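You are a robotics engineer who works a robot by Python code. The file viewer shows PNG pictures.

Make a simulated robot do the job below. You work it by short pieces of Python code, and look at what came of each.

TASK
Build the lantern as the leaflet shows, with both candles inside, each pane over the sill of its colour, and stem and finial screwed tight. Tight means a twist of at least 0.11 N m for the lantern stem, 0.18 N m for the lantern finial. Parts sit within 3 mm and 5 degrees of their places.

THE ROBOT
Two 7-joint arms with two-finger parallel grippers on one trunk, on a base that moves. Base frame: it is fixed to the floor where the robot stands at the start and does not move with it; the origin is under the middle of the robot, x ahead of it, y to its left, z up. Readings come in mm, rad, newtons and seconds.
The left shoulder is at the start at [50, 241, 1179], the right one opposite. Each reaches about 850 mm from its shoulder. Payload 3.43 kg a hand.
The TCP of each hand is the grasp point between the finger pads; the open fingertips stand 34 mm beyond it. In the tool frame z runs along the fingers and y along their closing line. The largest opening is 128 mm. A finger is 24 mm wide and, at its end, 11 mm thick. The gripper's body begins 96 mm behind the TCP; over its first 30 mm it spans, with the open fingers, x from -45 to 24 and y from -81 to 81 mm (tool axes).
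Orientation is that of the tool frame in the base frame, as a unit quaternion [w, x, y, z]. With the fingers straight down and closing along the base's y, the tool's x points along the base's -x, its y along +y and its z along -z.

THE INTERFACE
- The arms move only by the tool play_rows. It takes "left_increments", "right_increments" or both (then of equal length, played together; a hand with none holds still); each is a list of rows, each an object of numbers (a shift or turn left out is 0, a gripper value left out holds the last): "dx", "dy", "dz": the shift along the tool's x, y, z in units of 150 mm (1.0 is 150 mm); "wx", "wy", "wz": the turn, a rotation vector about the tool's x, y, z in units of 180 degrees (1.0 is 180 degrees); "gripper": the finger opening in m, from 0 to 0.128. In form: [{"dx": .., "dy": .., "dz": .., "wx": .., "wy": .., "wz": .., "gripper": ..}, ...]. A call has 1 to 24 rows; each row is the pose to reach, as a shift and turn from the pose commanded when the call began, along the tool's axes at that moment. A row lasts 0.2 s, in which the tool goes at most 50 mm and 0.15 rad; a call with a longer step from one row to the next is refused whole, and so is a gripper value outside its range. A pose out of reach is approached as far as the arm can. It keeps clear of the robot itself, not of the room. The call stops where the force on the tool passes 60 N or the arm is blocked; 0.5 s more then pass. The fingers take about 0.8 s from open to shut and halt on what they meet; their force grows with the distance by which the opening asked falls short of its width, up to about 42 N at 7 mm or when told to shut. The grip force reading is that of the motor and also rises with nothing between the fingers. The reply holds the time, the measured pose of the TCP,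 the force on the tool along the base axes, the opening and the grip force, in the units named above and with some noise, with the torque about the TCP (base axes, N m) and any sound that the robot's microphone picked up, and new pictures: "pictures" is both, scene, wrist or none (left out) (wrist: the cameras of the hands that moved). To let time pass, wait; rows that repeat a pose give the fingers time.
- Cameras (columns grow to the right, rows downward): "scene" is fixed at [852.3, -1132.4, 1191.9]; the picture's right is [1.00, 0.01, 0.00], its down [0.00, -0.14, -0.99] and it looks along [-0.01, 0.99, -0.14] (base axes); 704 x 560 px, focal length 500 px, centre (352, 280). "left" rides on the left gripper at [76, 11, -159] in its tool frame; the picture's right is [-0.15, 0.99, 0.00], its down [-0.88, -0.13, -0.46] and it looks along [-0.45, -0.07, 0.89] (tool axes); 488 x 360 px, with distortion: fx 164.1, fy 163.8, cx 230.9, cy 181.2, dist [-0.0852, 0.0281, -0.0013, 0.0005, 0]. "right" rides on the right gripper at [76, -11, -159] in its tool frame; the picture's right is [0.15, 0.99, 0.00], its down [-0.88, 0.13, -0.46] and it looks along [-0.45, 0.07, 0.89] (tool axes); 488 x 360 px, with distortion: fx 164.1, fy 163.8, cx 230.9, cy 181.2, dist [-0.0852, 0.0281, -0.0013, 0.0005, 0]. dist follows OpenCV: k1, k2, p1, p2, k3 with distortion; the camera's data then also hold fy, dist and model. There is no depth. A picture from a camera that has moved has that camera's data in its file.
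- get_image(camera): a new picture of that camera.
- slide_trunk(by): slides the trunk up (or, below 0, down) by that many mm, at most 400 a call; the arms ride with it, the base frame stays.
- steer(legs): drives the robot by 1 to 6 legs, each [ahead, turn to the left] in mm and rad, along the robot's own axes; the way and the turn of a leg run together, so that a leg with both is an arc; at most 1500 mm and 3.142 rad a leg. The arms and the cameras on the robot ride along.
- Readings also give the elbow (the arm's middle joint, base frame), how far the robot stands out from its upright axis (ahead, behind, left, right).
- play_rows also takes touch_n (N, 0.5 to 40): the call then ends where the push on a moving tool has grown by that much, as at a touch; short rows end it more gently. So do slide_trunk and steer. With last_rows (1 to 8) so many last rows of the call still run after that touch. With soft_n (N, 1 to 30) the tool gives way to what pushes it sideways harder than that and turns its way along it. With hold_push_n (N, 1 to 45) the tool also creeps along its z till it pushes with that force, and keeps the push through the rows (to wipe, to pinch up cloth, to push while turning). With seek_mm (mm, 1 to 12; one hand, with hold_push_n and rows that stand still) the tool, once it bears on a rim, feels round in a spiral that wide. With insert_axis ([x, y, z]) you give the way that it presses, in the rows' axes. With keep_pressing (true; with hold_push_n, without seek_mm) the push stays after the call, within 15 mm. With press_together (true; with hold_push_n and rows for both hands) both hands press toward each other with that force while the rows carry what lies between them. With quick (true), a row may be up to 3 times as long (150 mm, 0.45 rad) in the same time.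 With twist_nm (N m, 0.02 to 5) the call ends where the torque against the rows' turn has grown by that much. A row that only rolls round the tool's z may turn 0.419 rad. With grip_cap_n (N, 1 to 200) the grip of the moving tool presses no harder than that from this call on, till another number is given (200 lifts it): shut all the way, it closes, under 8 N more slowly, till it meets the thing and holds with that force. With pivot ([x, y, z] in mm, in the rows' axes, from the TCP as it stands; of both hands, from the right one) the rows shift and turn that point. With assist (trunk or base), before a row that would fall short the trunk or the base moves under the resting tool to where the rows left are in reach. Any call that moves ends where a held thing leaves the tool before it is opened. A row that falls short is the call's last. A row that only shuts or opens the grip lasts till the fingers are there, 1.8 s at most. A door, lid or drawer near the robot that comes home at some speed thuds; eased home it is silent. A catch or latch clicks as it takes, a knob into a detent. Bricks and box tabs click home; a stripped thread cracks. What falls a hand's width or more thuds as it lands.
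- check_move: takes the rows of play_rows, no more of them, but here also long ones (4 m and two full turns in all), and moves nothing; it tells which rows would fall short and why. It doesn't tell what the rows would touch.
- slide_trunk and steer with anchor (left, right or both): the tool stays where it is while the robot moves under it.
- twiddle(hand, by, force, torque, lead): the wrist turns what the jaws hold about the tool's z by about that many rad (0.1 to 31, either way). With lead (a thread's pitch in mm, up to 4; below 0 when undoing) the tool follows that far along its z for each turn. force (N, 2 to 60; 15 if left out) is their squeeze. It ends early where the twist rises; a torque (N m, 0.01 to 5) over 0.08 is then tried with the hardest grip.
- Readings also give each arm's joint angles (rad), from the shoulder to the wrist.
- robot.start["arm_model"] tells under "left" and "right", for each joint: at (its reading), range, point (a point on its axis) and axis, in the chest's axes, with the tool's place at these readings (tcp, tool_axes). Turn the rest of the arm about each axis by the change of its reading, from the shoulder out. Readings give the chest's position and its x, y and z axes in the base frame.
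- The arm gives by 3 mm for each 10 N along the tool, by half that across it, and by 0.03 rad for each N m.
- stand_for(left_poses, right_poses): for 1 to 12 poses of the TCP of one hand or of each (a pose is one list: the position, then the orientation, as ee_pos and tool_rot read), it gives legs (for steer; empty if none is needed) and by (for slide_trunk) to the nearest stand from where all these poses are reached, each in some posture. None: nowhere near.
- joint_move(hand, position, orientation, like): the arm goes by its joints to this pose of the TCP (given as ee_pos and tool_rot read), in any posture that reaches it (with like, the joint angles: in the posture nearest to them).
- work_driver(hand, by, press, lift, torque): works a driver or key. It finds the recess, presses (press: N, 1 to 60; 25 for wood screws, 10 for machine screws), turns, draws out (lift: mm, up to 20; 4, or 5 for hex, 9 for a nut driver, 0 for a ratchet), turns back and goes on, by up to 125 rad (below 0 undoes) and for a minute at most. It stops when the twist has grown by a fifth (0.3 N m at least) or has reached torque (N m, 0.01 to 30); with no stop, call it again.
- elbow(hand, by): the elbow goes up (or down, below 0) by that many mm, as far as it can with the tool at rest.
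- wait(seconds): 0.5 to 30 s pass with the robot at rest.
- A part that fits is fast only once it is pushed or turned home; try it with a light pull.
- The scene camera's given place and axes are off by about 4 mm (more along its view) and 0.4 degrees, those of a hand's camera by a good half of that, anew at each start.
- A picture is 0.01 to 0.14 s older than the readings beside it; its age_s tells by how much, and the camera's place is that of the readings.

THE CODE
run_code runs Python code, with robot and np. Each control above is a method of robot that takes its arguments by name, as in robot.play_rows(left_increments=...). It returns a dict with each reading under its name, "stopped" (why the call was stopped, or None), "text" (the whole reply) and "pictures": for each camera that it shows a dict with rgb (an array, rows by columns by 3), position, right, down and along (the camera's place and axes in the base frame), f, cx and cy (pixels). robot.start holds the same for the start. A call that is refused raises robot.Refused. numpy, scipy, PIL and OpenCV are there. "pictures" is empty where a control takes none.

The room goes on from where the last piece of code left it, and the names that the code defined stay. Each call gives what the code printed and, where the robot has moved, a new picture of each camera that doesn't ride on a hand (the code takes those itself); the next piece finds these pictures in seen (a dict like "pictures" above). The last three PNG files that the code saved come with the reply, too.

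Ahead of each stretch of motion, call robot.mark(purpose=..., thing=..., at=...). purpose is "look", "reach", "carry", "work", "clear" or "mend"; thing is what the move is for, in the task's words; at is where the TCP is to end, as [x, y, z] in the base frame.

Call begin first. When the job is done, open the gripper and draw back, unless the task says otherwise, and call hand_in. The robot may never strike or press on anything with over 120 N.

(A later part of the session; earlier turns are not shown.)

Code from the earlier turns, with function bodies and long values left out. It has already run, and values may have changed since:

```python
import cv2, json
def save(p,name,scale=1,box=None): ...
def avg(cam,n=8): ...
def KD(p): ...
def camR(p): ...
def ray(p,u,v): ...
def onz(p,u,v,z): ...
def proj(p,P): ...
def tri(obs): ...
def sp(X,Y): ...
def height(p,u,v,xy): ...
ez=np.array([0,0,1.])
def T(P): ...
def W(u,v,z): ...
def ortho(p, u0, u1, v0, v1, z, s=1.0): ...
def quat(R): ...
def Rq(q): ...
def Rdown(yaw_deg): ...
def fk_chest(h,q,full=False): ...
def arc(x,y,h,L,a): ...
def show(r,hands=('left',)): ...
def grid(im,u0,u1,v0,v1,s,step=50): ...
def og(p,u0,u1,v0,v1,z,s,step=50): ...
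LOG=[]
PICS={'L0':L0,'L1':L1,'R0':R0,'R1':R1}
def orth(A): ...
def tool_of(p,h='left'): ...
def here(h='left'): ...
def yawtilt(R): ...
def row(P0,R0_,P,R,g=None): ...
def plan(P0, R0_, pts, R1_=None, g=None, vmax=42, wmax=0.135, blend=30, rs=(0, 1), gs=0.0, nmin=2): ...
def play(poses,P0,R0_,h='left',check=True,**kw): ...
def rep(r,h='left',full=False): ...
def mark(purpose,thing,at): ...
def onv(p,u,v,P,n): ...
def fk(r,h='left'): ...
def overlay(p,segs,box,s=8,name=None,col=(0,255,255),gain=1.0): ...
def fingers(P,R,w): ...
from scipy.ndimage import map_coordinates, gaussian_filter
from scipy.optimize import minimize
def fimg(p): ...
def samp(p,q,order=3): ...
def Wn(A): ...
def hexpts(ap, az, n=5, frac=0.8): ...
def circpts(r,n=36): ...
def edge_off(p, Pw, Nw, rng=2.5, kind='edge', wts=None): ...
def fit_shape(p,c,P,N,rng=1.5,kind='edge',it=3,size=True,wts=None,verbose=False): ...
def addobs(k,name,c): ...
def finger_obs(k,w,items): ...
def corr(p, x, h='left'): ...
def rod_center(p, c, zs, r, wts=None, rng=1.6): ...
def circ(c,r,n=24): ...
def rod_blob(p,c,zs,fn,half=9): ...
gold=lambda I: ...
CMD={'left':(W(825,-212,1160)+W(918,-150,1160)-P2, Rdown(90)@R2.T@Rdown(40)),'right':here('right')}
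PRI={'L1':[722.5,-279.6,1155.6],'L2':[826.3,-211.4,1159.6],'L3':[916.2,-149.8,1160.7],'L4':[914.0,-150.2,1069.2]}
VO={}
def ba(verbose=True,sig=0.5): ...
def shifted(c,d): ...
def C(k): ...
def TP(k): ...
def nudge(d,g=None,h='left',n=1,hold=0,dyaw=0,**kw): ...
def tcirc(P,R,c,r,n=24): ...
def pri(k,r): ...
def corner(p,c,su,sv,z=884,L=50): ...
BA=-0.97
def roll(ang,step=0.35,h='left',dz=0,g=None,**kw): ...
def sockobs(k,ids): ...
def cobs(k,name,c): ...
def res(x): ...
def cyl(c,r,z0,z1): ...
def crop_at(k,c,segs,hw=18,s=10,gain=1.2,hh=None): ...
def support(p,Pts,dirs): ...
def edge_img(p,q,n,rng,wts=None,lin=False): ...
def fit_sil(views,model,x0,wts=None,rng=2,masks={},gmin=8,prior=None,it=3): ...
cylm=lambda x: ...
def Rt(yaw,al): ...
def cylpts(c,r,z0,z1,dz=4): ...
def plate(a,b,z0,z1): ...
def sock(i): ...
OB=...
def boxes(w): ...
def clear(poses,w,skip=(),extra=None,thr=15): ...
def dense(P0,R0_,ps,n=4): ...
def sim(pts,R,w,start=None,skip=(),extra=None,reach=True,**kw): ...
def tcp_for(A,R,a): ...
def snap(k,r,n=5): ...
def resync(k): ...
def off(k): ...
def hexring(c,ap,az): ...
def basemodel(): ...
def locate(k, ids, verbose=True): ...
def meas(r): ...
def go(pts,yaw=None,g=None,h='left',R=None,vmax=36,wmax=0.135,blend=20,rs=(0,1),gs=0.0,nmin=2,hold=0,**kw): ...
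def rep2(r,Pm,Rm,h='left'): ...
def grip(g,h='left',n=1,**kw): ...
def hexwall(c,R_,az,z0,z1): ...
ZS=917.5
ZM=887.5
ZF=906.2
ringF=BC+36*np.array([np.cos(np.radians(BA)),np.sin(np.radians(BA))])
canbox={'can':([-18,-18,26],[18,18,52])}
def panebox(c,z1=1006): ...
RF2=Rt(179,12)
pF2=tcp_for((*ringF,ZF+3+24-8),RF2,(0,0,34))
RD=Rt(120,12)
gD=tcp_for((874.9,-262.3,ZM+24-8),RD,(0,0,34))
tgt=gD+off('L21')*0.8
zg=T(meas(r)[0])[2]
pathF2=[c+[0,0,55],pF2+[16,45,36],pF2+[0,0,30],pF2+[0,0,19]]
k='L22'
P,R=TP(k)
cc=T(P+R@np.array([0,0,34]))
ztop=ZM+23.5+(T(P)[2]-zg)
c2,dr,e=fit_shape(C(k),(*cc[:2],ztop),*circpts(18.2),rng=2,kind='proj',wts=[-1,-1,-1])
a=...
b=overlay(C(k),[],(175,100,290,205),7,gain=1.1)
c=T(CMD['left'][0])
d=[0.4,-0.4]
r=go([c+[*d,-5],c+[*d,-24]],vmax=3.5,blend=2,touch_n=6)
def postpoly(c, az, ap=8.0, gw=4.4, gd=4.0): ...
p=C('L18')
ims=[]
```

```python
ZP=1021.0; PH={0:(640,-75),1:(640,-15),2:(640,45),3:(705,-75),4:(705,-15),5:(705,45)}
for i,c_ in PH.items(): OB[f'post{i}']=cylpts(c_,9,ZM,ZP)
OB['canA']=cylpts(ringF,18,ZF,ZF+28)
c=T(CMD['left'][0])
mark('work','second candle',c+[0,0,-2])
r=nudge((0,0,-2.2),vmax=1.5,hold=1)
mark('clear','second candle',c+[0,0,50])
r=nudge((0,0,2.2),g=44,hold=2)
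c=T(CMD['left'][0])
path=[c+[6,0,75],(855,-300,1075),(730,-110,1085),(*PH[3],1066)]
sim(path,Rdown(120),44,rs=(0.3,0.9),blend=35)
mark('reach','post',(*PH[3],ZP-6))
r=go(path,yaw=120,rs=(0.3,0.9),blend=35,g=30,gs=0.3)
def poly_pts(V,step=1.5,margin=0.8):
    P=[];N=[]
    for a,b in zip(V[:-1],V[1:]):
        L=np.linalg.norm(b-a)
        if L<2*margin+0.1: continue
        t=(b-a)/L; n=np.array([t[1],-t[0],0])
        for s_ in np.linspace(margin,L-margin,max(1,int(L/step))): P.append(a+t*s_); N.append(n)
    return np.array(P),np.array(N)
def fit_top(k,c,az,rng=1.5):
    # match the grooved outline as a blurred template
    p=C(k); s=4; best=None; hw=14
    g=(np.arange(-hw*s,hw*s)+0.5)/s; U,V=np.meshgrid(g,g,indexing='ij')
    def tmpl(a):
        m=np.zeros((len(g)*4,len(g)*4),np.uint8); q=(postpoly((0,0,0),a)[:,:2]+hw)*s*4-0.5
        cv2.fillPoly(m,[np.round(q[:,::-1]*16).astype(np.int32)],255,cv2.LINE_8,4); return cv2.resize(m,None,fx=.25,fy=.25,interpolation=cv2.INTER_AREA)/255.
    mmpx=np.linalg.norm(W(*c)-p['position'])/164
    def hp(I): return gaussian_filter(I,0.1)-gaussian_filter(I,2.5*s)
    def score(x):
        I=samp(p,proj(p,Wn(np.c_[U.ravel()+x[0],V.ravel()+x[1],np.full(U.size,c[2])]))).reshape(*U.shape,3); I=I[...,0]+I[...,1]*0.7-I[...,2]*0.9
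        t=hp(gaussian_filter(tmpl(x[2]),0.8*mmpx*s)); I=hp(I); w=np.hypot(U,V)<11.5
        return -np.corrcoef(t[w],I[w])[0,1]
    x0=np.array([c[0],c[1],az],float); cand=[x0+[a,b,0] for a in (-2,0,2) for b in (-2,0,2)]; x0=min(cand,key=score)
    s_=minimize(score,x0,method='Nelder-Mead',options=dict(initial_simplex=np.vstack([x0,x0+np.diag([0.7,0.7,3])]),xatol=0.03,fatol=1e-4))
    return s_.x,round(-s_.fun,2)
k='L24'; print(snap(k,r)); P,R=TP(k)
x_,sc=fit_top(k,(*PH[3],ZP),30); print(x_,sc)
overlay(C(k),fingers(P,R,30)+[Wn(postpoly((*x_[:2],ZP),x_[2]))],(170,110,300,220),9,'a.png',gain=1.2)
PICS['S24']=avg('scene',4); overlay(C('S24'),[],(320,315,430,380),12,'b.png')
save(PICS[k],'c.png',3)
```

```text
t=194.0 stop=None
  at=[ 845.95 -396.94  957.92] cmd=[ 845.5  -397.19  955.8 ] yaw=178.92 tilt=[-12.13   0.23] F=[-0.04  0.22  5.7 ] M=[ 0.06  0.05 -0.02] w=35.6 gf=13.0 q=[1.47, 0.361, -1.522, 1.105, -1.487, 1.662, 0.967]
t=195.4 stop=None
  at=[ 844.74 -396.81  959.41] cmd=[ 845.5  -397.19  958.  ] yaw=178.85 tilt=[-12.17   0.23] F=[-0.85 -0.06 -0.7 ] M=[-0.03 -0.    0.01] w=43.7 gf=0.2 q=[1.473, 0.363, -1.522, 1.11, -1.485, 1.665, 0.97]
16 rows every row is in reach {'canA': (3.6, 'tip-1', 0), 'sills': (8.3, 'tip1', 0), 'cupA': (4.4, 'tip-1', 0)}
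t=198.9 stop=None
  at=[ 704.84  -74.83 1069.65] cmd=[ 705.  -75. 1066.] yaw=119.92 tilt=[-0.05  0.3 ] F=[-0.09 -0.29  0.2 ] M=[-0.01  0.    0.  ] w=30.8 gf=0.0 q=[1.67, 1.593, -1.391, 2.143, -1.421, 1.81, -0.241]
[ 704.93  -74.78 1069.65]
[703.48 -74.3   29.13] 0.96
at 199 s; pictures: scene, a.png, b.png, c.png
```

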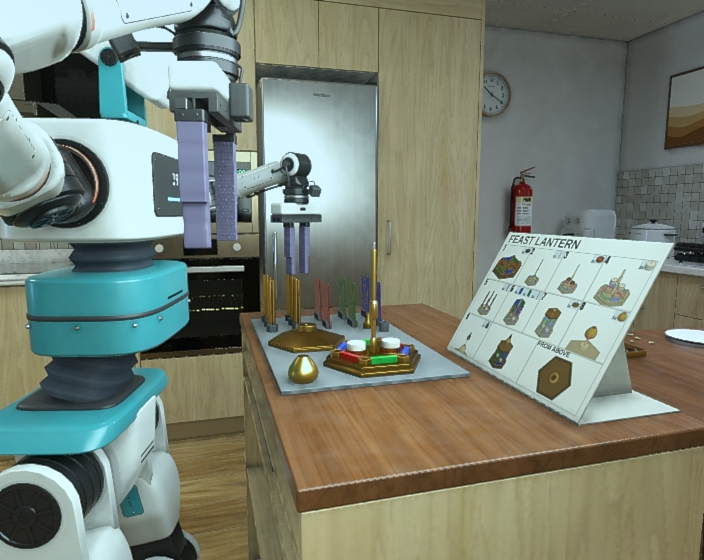

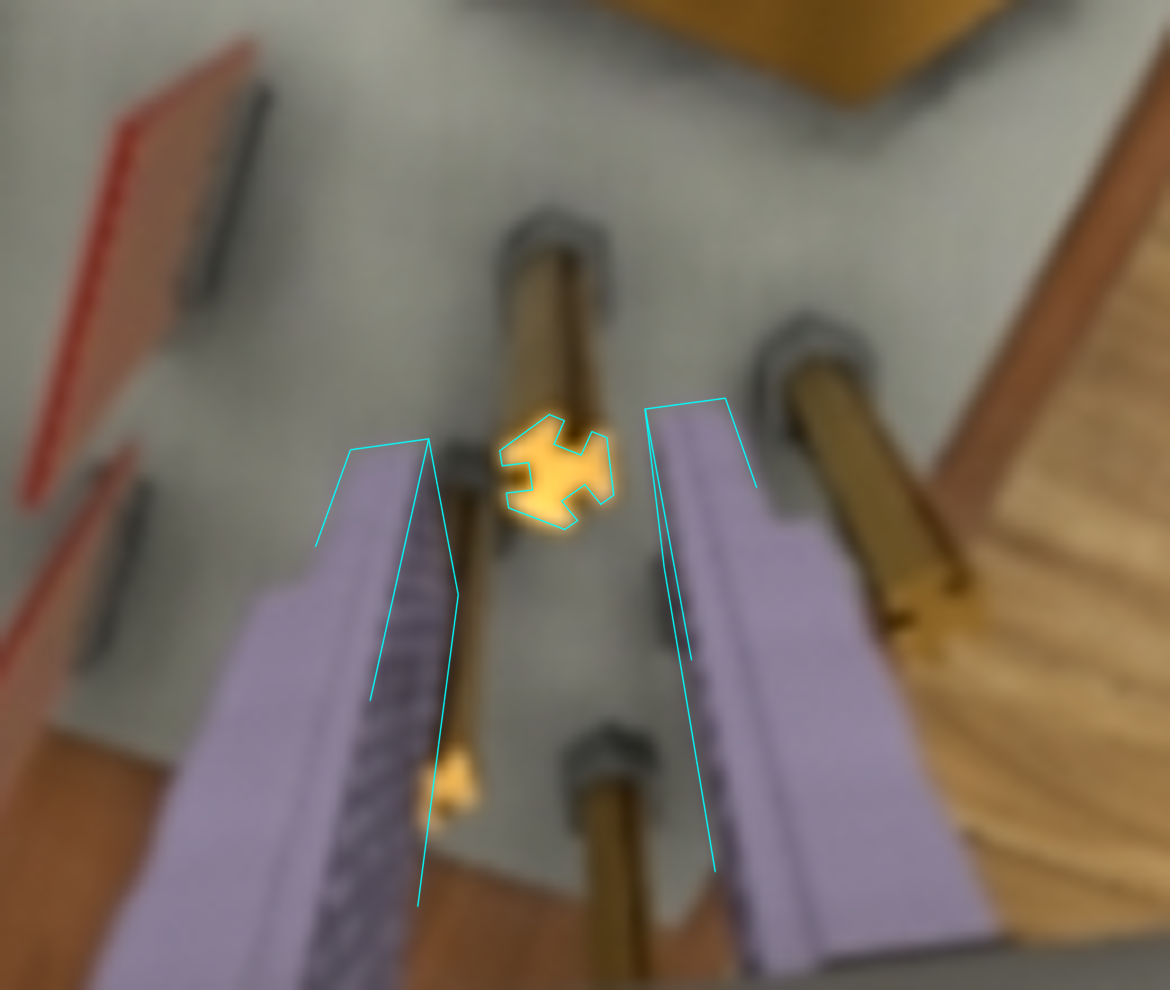

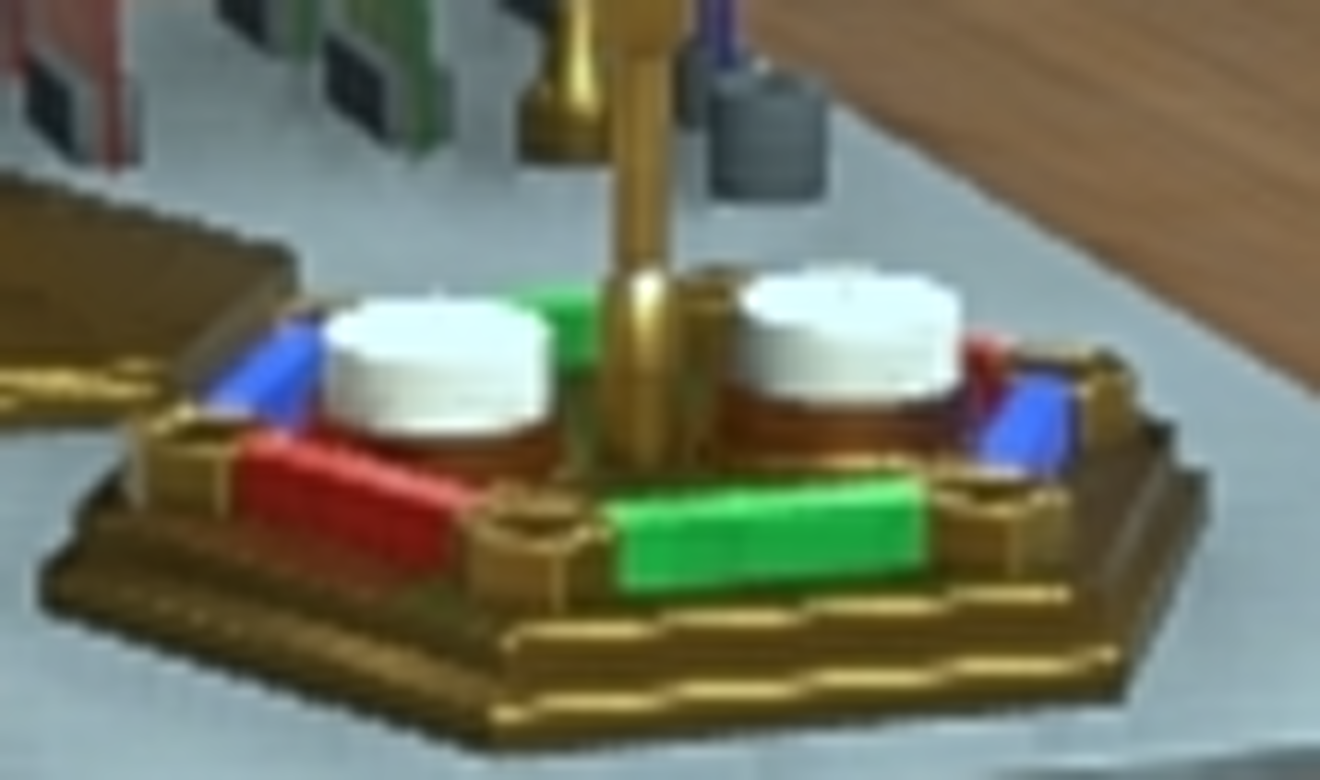

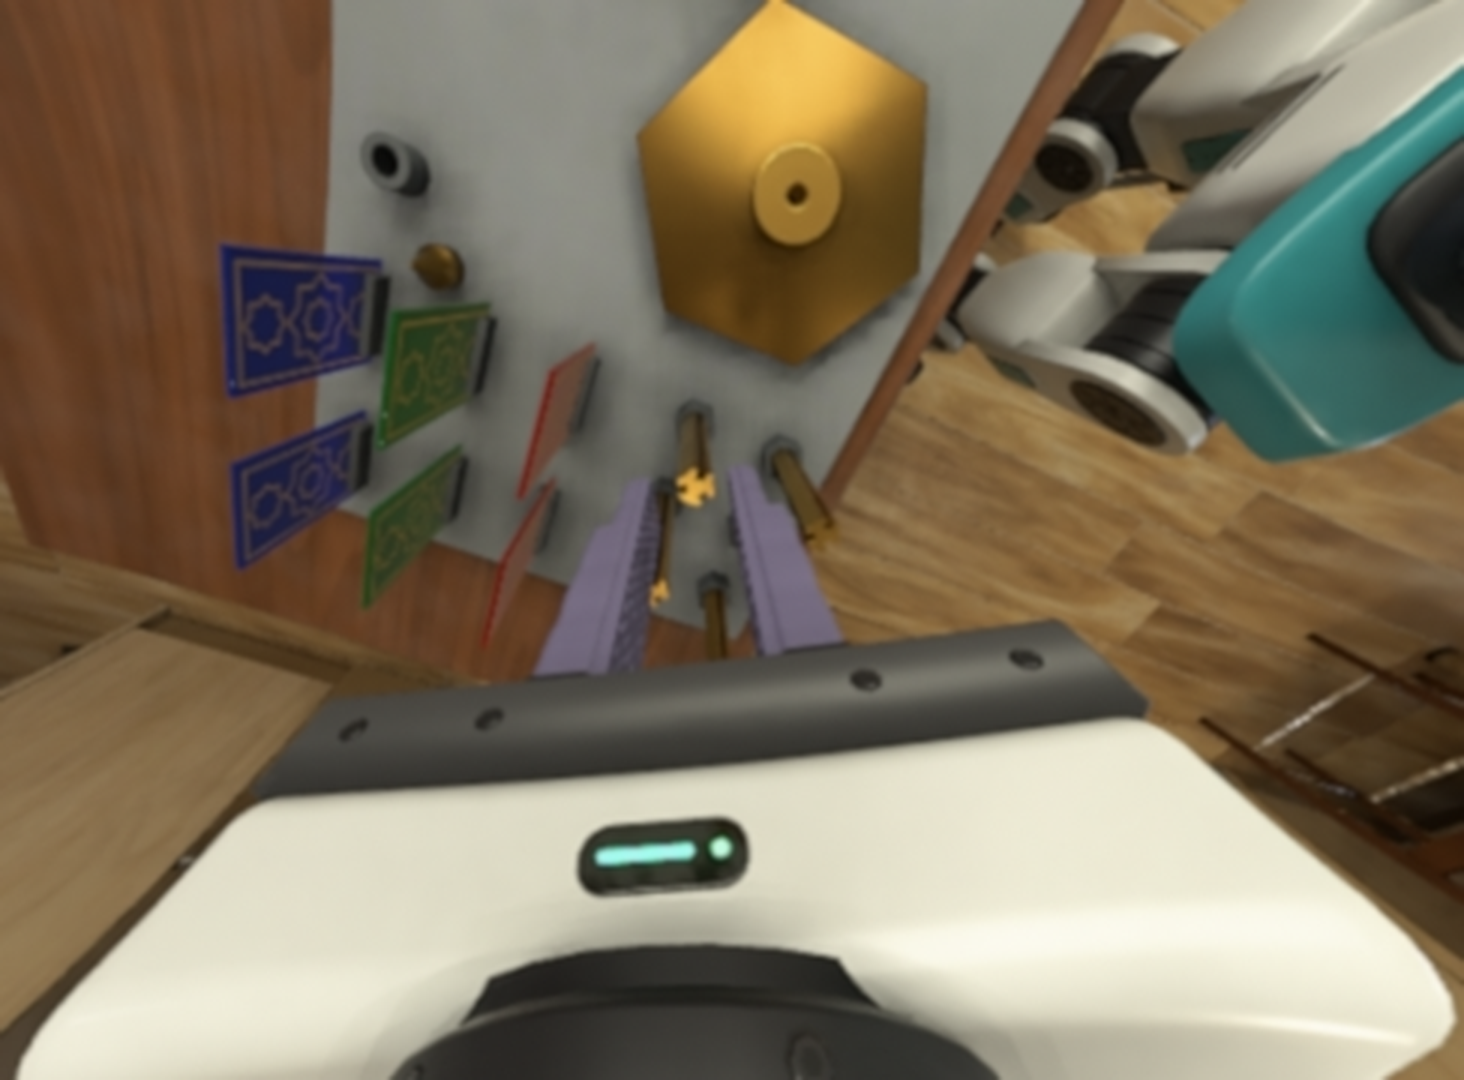

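```python
o=off('L24'); r=go([np.array([x_[0],x_[1],ZP+25])+o*[1,1,0.5],np.array([x_[0],x_[1],ZP-6])+o*[1,1,0.5]],vmax=16,blend=8)
r=grip(0,grip_cap_n=200); zg=T(meas(r)[0])[2]
k='L25'; print(snap(k,r)); P,R=TP(k)
x2,sc=fit_top(k,(*T(P)[:2],ZP),30); print(x2,sc,'top in tool',R.T@(W(*x2[:2],ZP)-P))
mark('carry','post',(*sock(5),1034))
c=T(CMD['left'][0])
r=go([c+[0,0,66],c+[40,-75,68]],yaw=128,rs=(0.5,1),blend=25,vmax=25)
k='L26'; print(snap(k,r)); P,R=TP(k)
def tpost(P,R,xy,zt,zb,az=90,xyb=None):
    top=postpoly((*xy,zt),az); bot=postpoly((*(xy if xyb is None else xyb),zb),az); return [P+top@R.T,P+bot@R.T]
zt=zg-ZP
a=overlay(C('L25'),[Wn(postpoly((*x2[:2],ZP),x2[2])),hexring((*x2[:2],ZM+18),8,30)],(205,115,260,205),11,gain=1.2)
b=overlay(C(k),tpost(P,R,(0,0),zt,zt+133.5,-90),(205,115,260,205),11,gain=1.2)
save(np.hstack([a,b]),'a.png')
PICS['S26']=avg('scene',4); overlay(C('S26'),[],(280,220,360,340),8,'b.png')
```

```text
t=200.6 stop=None
  at=[ 703.5   -74.59 1016.45] cmd=[ 703.55  -74.51 1013.17] yaw=119.96 tilt=[-0.21  0.24] F=[-0.23  0.28  0.4 ] M=[-0.02  0.02 -0.01] w=30.8 gf=0.0 q=[1.56, 1.628, -1.471, 2.18, -1.522, 1.648, -0.253]
t=201.3 stop=None
  at=[ 703.5   -74.51 1016.45] cmd=[ 703.55  -74.51 1013.17] yaw=119.98 tilt=[-0.19  0.24] F=[-0.05  0.54  0.  ] M=[ 0.01 -0.    0.02] w=14.9 gf=41.7 q=[1.56, 1.628, -1.471, 2.18, -1.522, 1.648, -0.253]
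[ 703.59  -74.47 1016.45]
[703.8  -74.48  29.57] 0.82 top in tool [ 0.1  -0.18 -4.55]
t=203.5 stop=None
  at=[ 743.87 -151.07 1084.95] cmd=[ 743.55 -149.51 1081.17] yaw=128.15 tilt=[-0.2   0.14] F=[-0.6   0.08 -0.6 ] M=[-0.    0.02 -0.01] w=14.9 gf=42.0 q=[1.691, 1.297, -1.389, 2.04, -1.403, 1.822, 0.101]
[ 743.95 -151.02 1084.95]
at 204 s; pictures: scene, a.png, b.png
```

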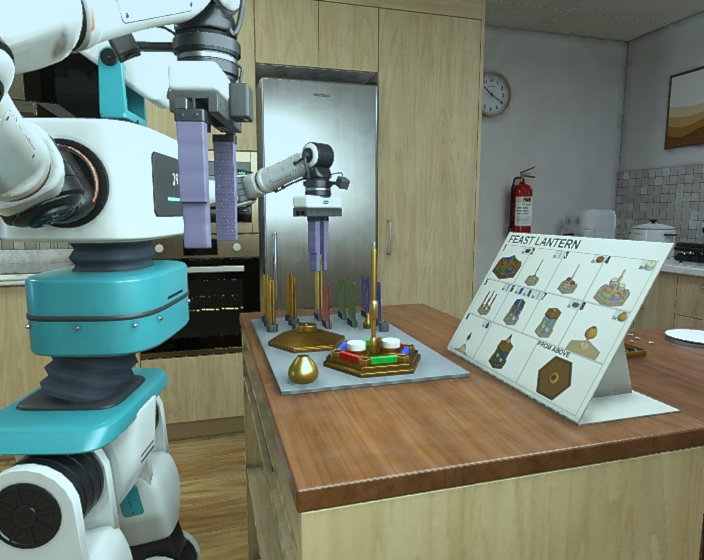

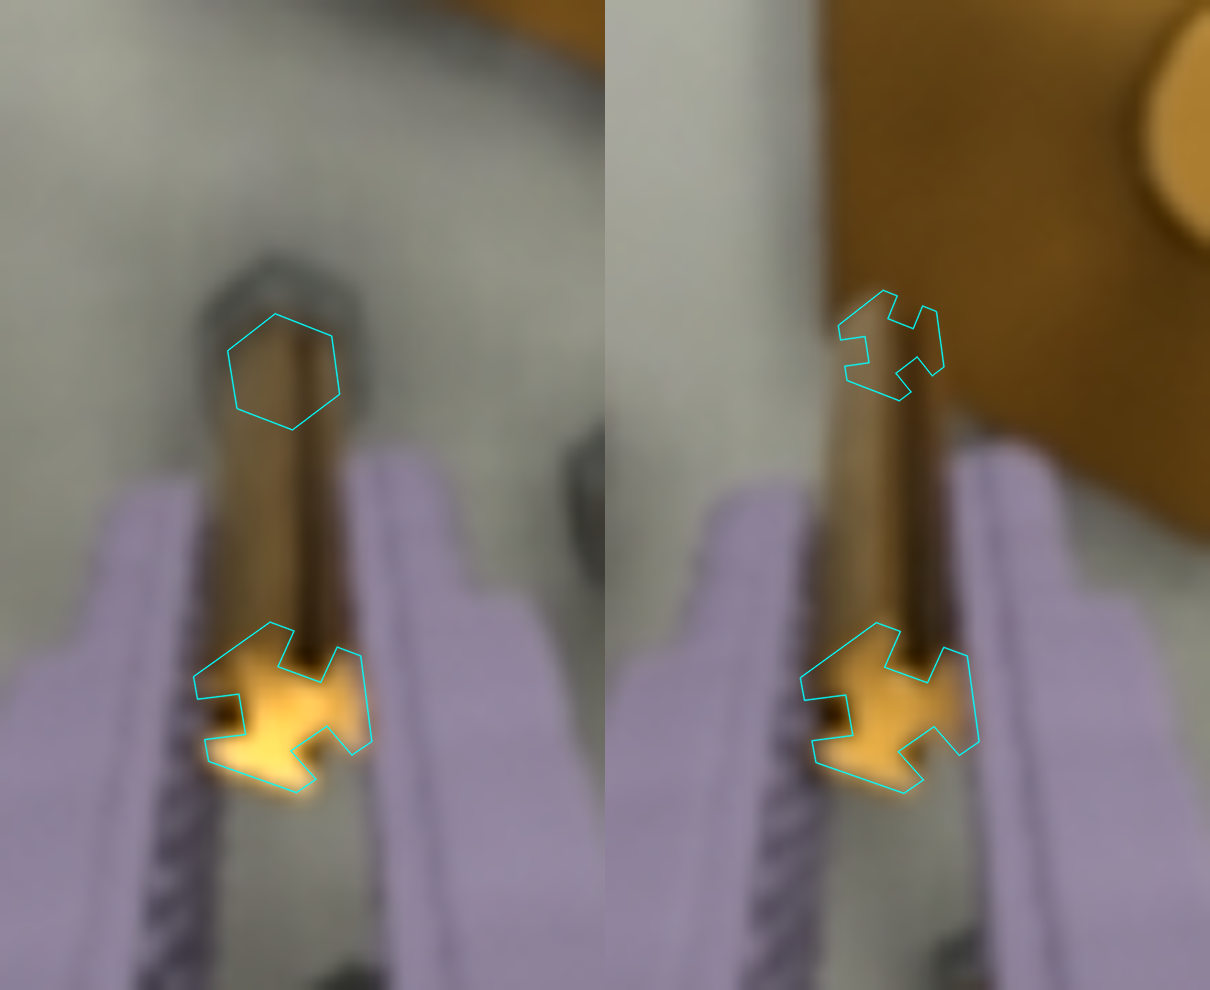

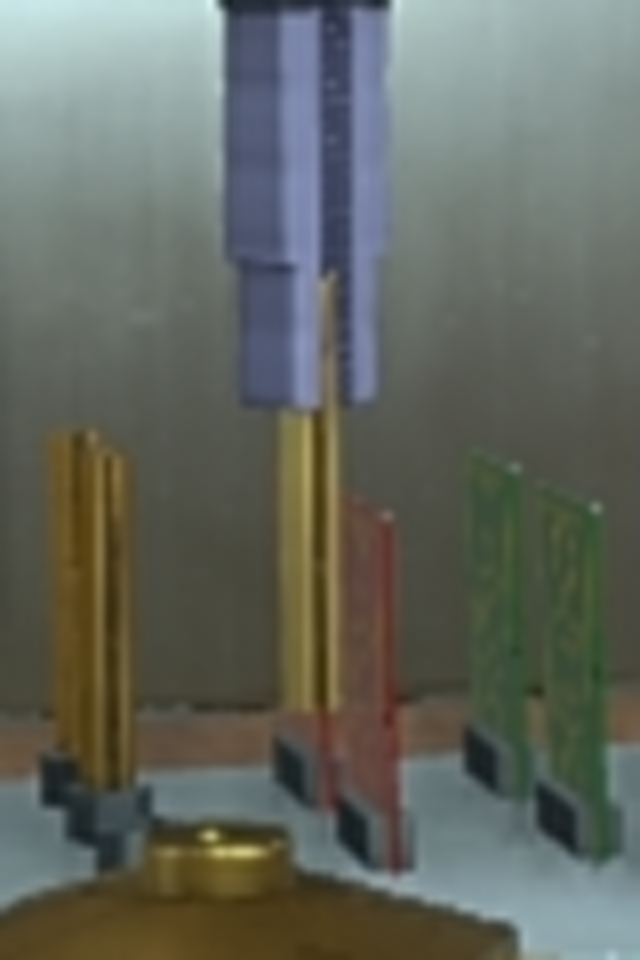

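```python
CMD['left']=(CMD['left'][0]+3.4*ez,CMD['left'][1]); del OB['post3']
DP=zg-ZM  # post bottom below the TCP
postbox={'post':([-9.2,-8,-5],[9.2,8,DP])}
s5=sock(5); zh=ZS+6+DP
path=[(864,-335,1085),(858,-435,1080),(*s5,zh+14),(*s5,zh)]
sim(path,Rdown(150+BA),15,extra=postbox,blend=20,rs=(0,0.7))
r=go(path,yaw=150+BA,blend=20,rs=(0,0.7))
k='L27'; print(snap(k,r)); print(locate(k,[0,4])); P,R=TP(k); print('bottom',T(P+R@[0,0,DP]),s5)
a=crop_at(k,(*s5,ZS),basemodel()+tpost(P,R,(0,0),zt,DP,-90)[1:],hw=20,s=18,gain=1.4); b=crop_at(k,(*s5,ZS),[],hw=20,s=18,gain=1.4)
save(np.hstack([a,b]),'a.png')
PICS['S27']=avg('scene',4); crop=overlay(C('S27'),[],(385,320,425,370),18,'b.png')
save(PICS[k],'c.png',3)
```

```text
12 rows every row is in reach {'sills': (7.5, 'post', 47)}
t=206.6 stop=None
  at=[ 836.21 -460.89 1052.63] cmd=[ 838.44 -461.64 1052.45] yaw=149.16 tilt=[-0.22  0.05] F=[ 0.14  0.79 -1.  ] M=[ 0.03 -0.02 -0.01] w=14.9 gf=41.8 q=[1.641, 0.267, -1.485, 1.232, -1.539, 1.691, 0.674]
[ 836.29 -460.84 1052.63]
  sock 0 [-1.03  0.04] -0.16 0.59
  sock 4 [-0.67  0.9 ] 0.44 0.89
[ 837.14 -461.31 1052.63]
bottom [ 836.65 -461.21  923.69] [ 838.44 -461.64]
at 207 s; pictures: scene, a.png, b.png, c.png
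```

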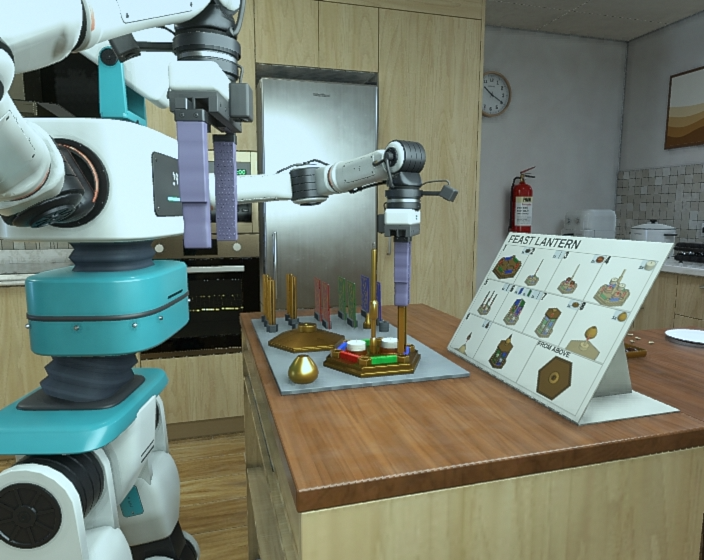

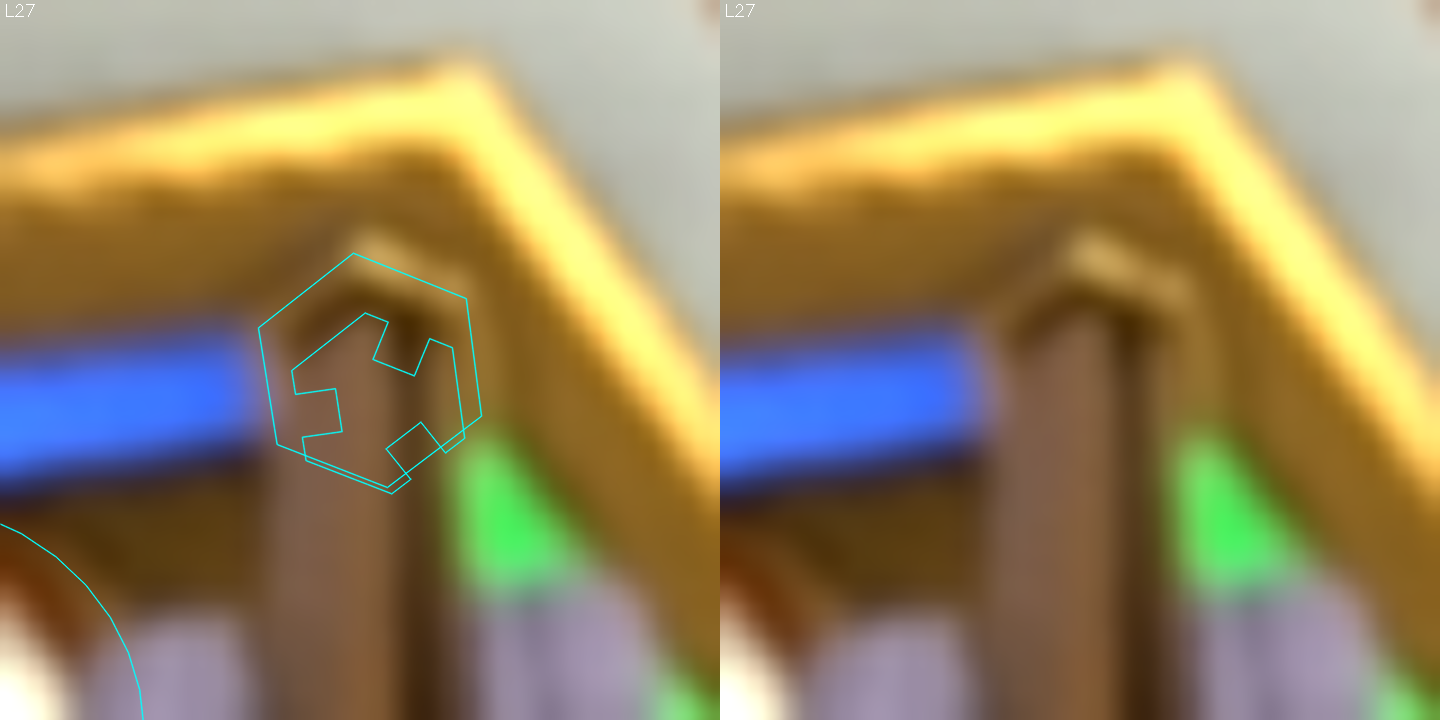

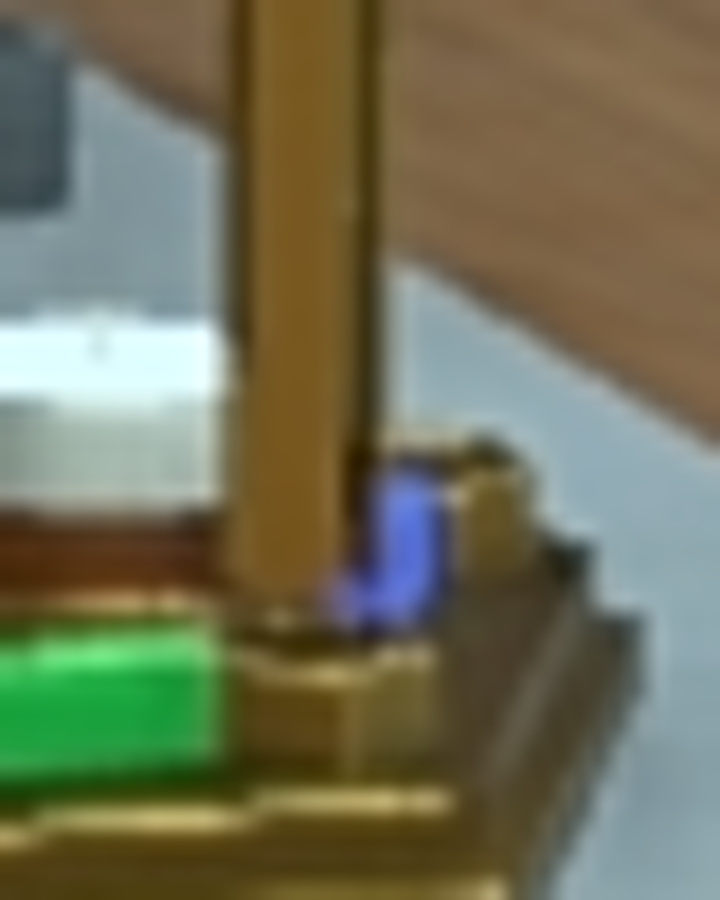

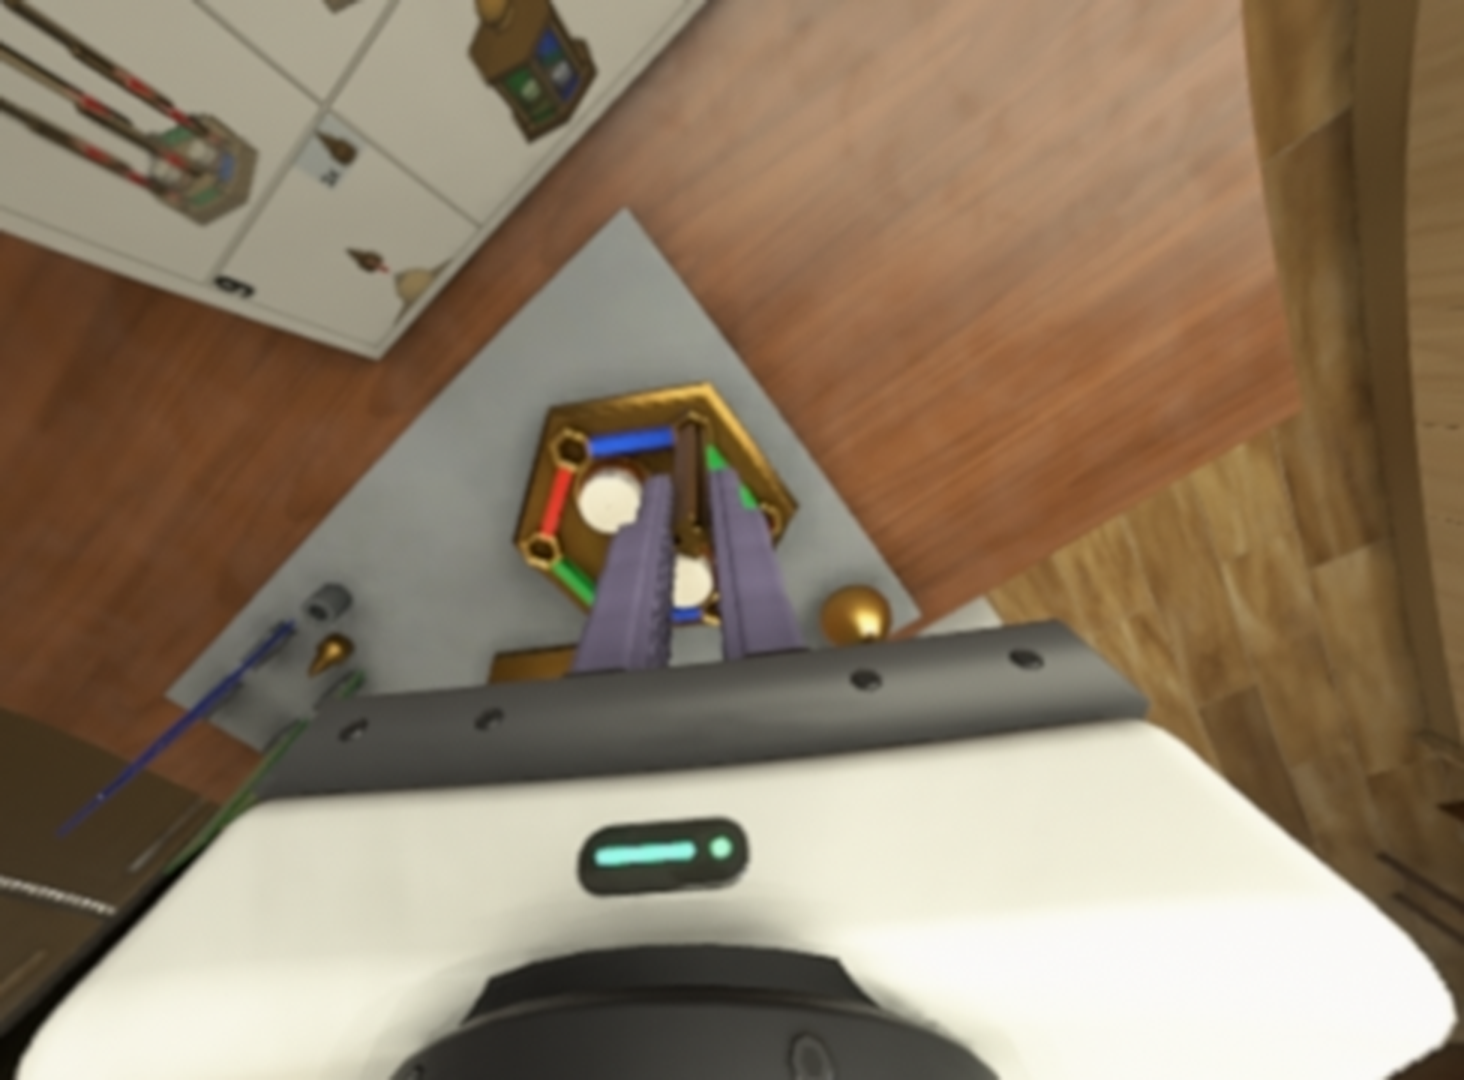

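```python
print(locate(k,[0,1])); P,R=TP(k); b=T(P+R@[0,-0.3,DP]); d=s5-b[:2]; print(b,d)
c=T(CMD['left'][0])
r=go([c+[*d,-3],c+[*d,-20]],vmax=3,blend=1.5,touch_n=6)
print('post bottom',T(meas(r)[0])[2]-DP)
PICS['S28']=avg('scene',4); crop=overlay(C('S28'),[],(385,320,425,370),18,'b.png')
```

```text
sock 0 [-0.17 -0.42] -0.16 0.57
  sock 1 [ 0.39 -0.14] -0.31 0.6
[ 837.03 -461.03 1052.63]
[ 836.69 -460.67  923.69] [ 1.75 -0.97]
t=209.2 stop=stopped in row 10 (left hand): the force on the tool changed by as much as was asked; the comma
  at=[ 839.31 -462.11 1034.78] cmd=[ 840.18 -462.6  1034.77] yaw=149.14 tilt=[-0.84  0.42] F=[-2.12 -0.09  0.1 ] M=[0.06 0.15 0.01] w=14.9 gf=41.9 q=[1.614, 0.25, -1.501, 1.199, -1.552, 1.676, 0.654]
post bottom 905.8279965848692
at 209 s; pictures: scene, b.png
```

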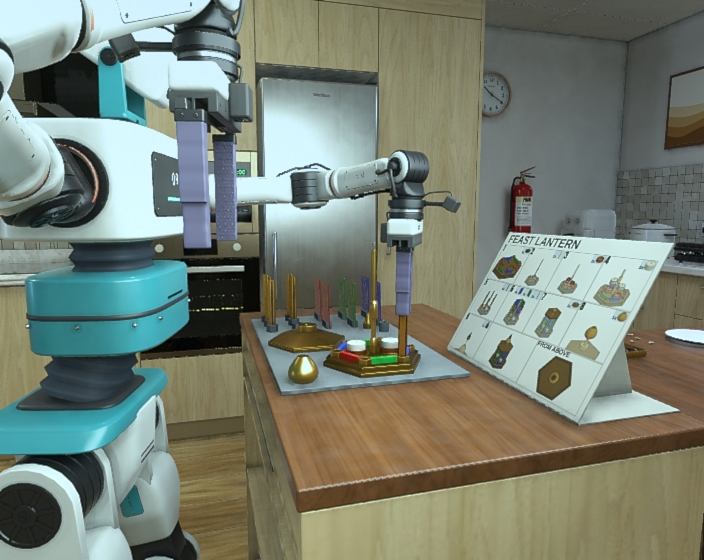

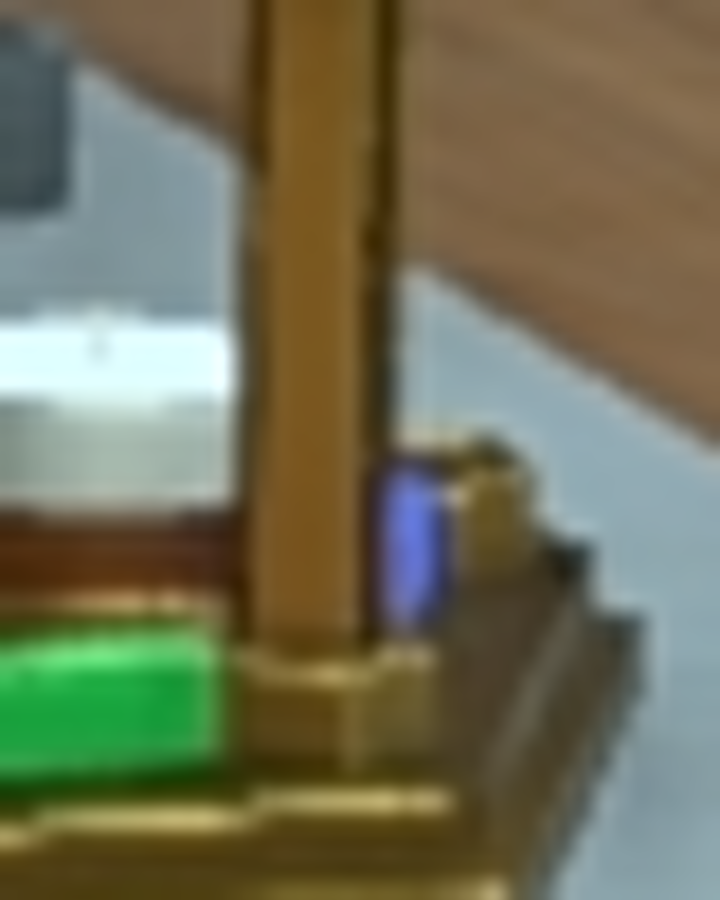

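```python
mark('work','post',(*s5,1033))
r=nudge((-1.5,0.8,-6),vmax=2,hold=2)
```

```text
t=210.9 stop=None
  at=[ 837.98 -460.89 1034.8 ] cmd=[ 838.68 -461.8  1028.77] yaw=149.26 tilt=[-0.25  0.16] F=[-0.86  1.3  10.6 ] M=[0.19 0.18 0.03] w=14.9 gf=42.4 q=[1.613, 0.264, -1.499, 1.225, -1.559, 1.665, 0.668]
at 211 s; pictures: scene
```

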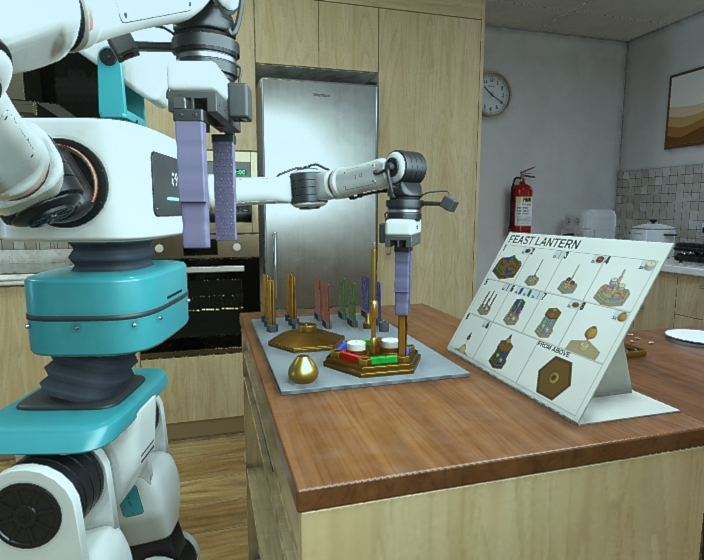

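```python
r=nudge((0,0,8.5),vmax=3,hold=3)
```

```text
t=212.8 stop=None
  at=[ 837.91 -461.01 1035.68] cmd=[ 838.68 -461.8  1037.27] yaw=149.17 tilt=[-0.36 -0.02] F=[-1.53  0.46 -0.5 ] M=[0.05 0.11 0.  ] w=14.9 gf=41.7 q=[1.616, 0.265, -1.497, 1.229, -1.553, 1.669, 0.668]
at 213 s; pictures: scene
```

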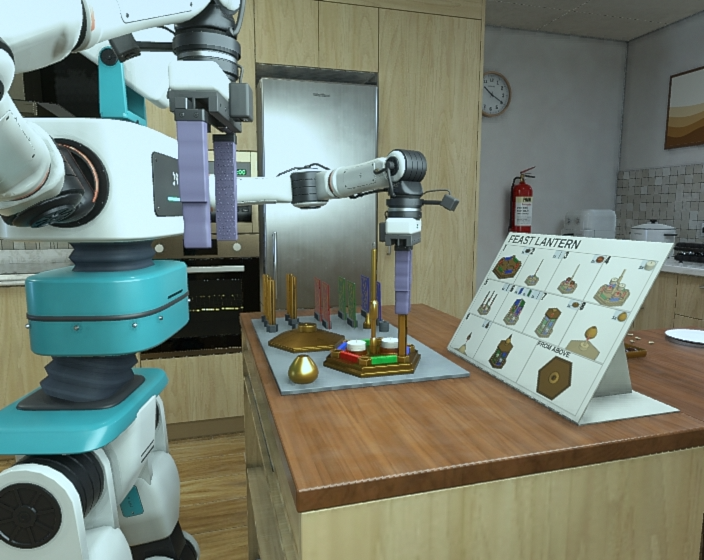

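```python
r=robot.play_rows(left_increments=[{'dx':0.0}]*6,hold_push_n=28); LOG.append(r); rep2(r,*meas(r))
```

```text
t=214.4 stop=None
  at=[ 838.75 -461.51 1032.88] cmd=[ 838.68 -461.8  1037.27] yaw=149.16 tilt=[-0.13  0.15] F=[-2.59  3.18 26.9 ] M=[ 0.34  0.29 -0.05] w=14.9 gf=41.8 q=[1.611, 0.26, -1.499, 1.218, -1.56, 1.665, 0.663]
at 214 s; pictures: scene
```

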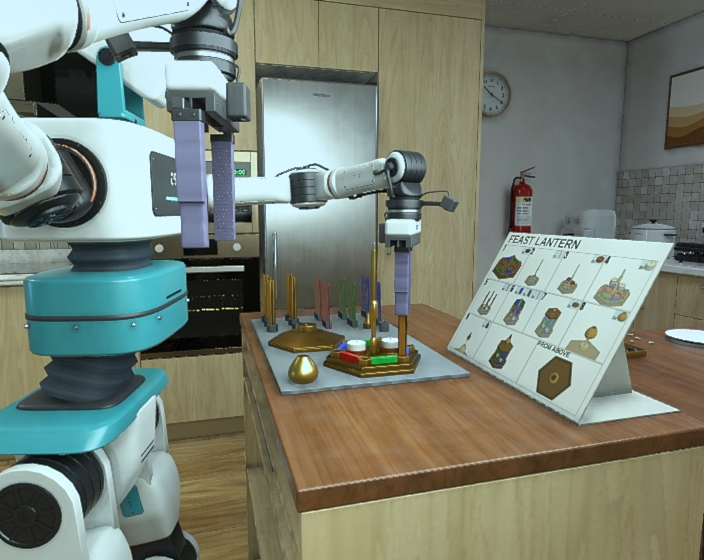

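```python
for r_ in LOG[-5:]:
    print(T(fk(dict(r_,**{'chest position':[401.0,-296.6,1223.4]}))[0]),r_['chest position'],r_['left_ee_pos'][2],r_['right_ee_pos'][2],r_['trunk travel left (down, up)'])
k='L29'; print(snap(k,r)); PICS['S29']=avg('scene',8)
a=[overlay(C(q),[],(215,125,250,195),10,gain=1.6) for q in ('L27','L29')]
b=[overlay(C(q),[],(390,290,420,360),10,gain=1.2) for q in ('S28','S29')]
save(np.hstack(a+b),'a.png')
```

```text
[ 836.97 -461.07 1047.25] [400.1, -295.4, 1228.4] 1053.0 1189.4 [-400.0, 1.0]
[ 839.93 -462.32 1029.44] [399.9, -295.3, 1228.4] 1035.4 1189.4 [-399.0, 2.0]
[ 839.78 -461.51 1030.01] [399.2, -297.3, 1228.8] 1034.5 1189.7 [-399.0, 2.0]
[ 837.73 -461.68 1031.48] [401.7, -295.1, 1228.8] 1035.8 1189.2 [-399.0, 2.0]
[ 840.57 -462.3  1029.88] [398.9, -296.8, 1227.3] 1033.3 1189.5 [-399.0, 2.0]
[ 838.84 -461.47 1032.88]
at 214 s; pictures: a.png
```

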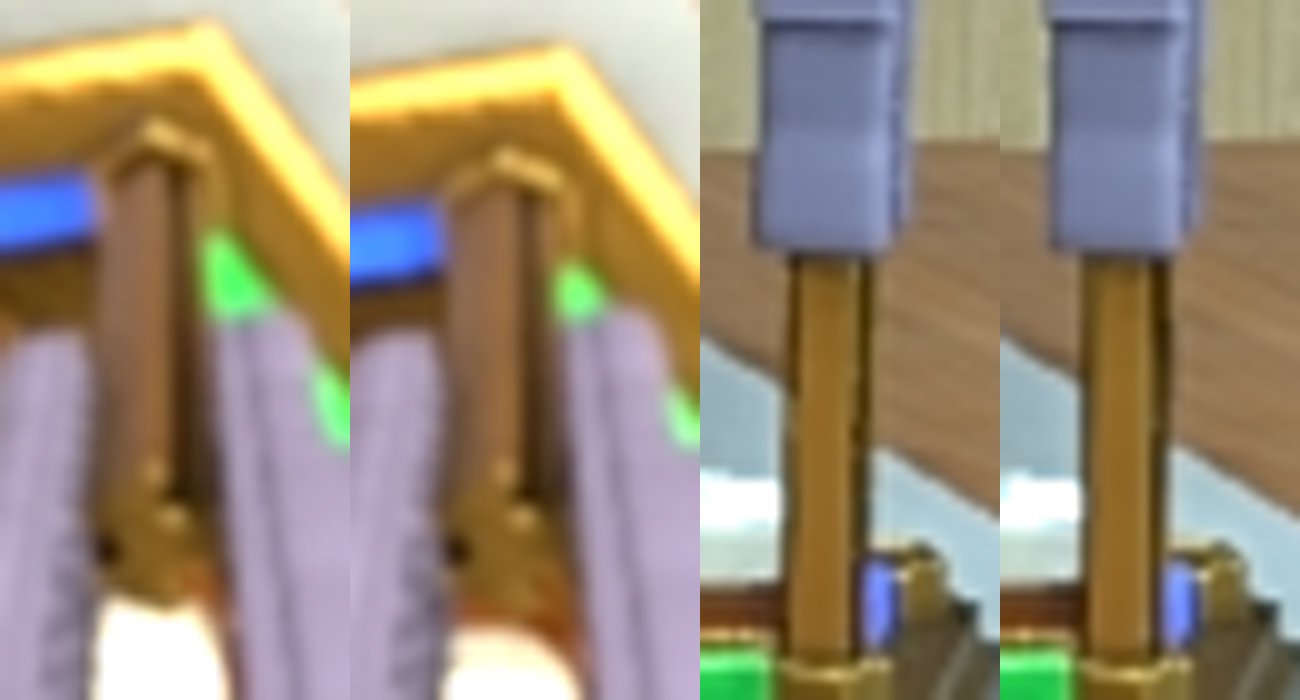

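```python
def meas(r):
    P,R=here(); Pf,_=fk(dict(r,**{'chest position':[401.0,-296.6,r['chest position'][2]]})); a=np.array([T(P),T(r['left_ee_pos']),T(Pf)]); m=a.mean(0); m[2]=np.average(a[:,2],weights=[1,1,0.6]); return W(*m),R
def snap(k,r,n=5):
    PICS[k]=avg('left',n); PRI[k]=T(meas(r)[0]); VO[k]=np.r_[PRI[k]-T(tool_of(PICS[k])[0]),0,0,0]; return PRI[k]
r=robot.wait(seconds=0.5); LOG.append(r); rep2(r,*meas(r))
```

```text
t=214.9 stop=None
  at=[ 838.77 -461.52 1033.08] cmd=[ 838.68 -461.8  1037.27] yaw=149.15 tilt=[-0.14  0.15] F=[-1.72  2.61 26.  ] M=[0.34 0.25 0.  ] w=14.9 gf=41.8 q=[1.611, 0.26, -1.499, 1.218, -1.56, 1.665, 0.663]
at 215 s; pictures: scene
```

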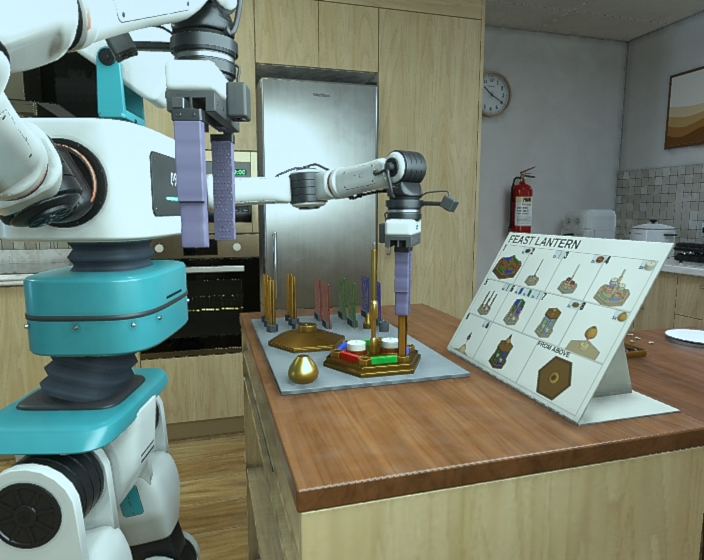

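```python
CMD['left']=(W(838.68,-461.8,1034.5-11.5),CMD['left'][1])
mark('clear','post',(*s5,1100))
r=nudge((-0.4,0.4,10),vmax=4,hold=1)
```

```text
t=216.0 stop=None
  at=[ 838.17 -461.19 1033.26] cmd=[ 838.28 -461.4  1033.  ] yaw=149.18 tilt=[-0.15  0.06] F=[0.36 0.83 8.3 ] M=[0.12 0.09 0.  ] w=14.9 gf=42.4 q=[1.613, 0.265, -1.499, 1.23, -1.559, 1.665, 0.67]
at 216 s; pictures: scene
```

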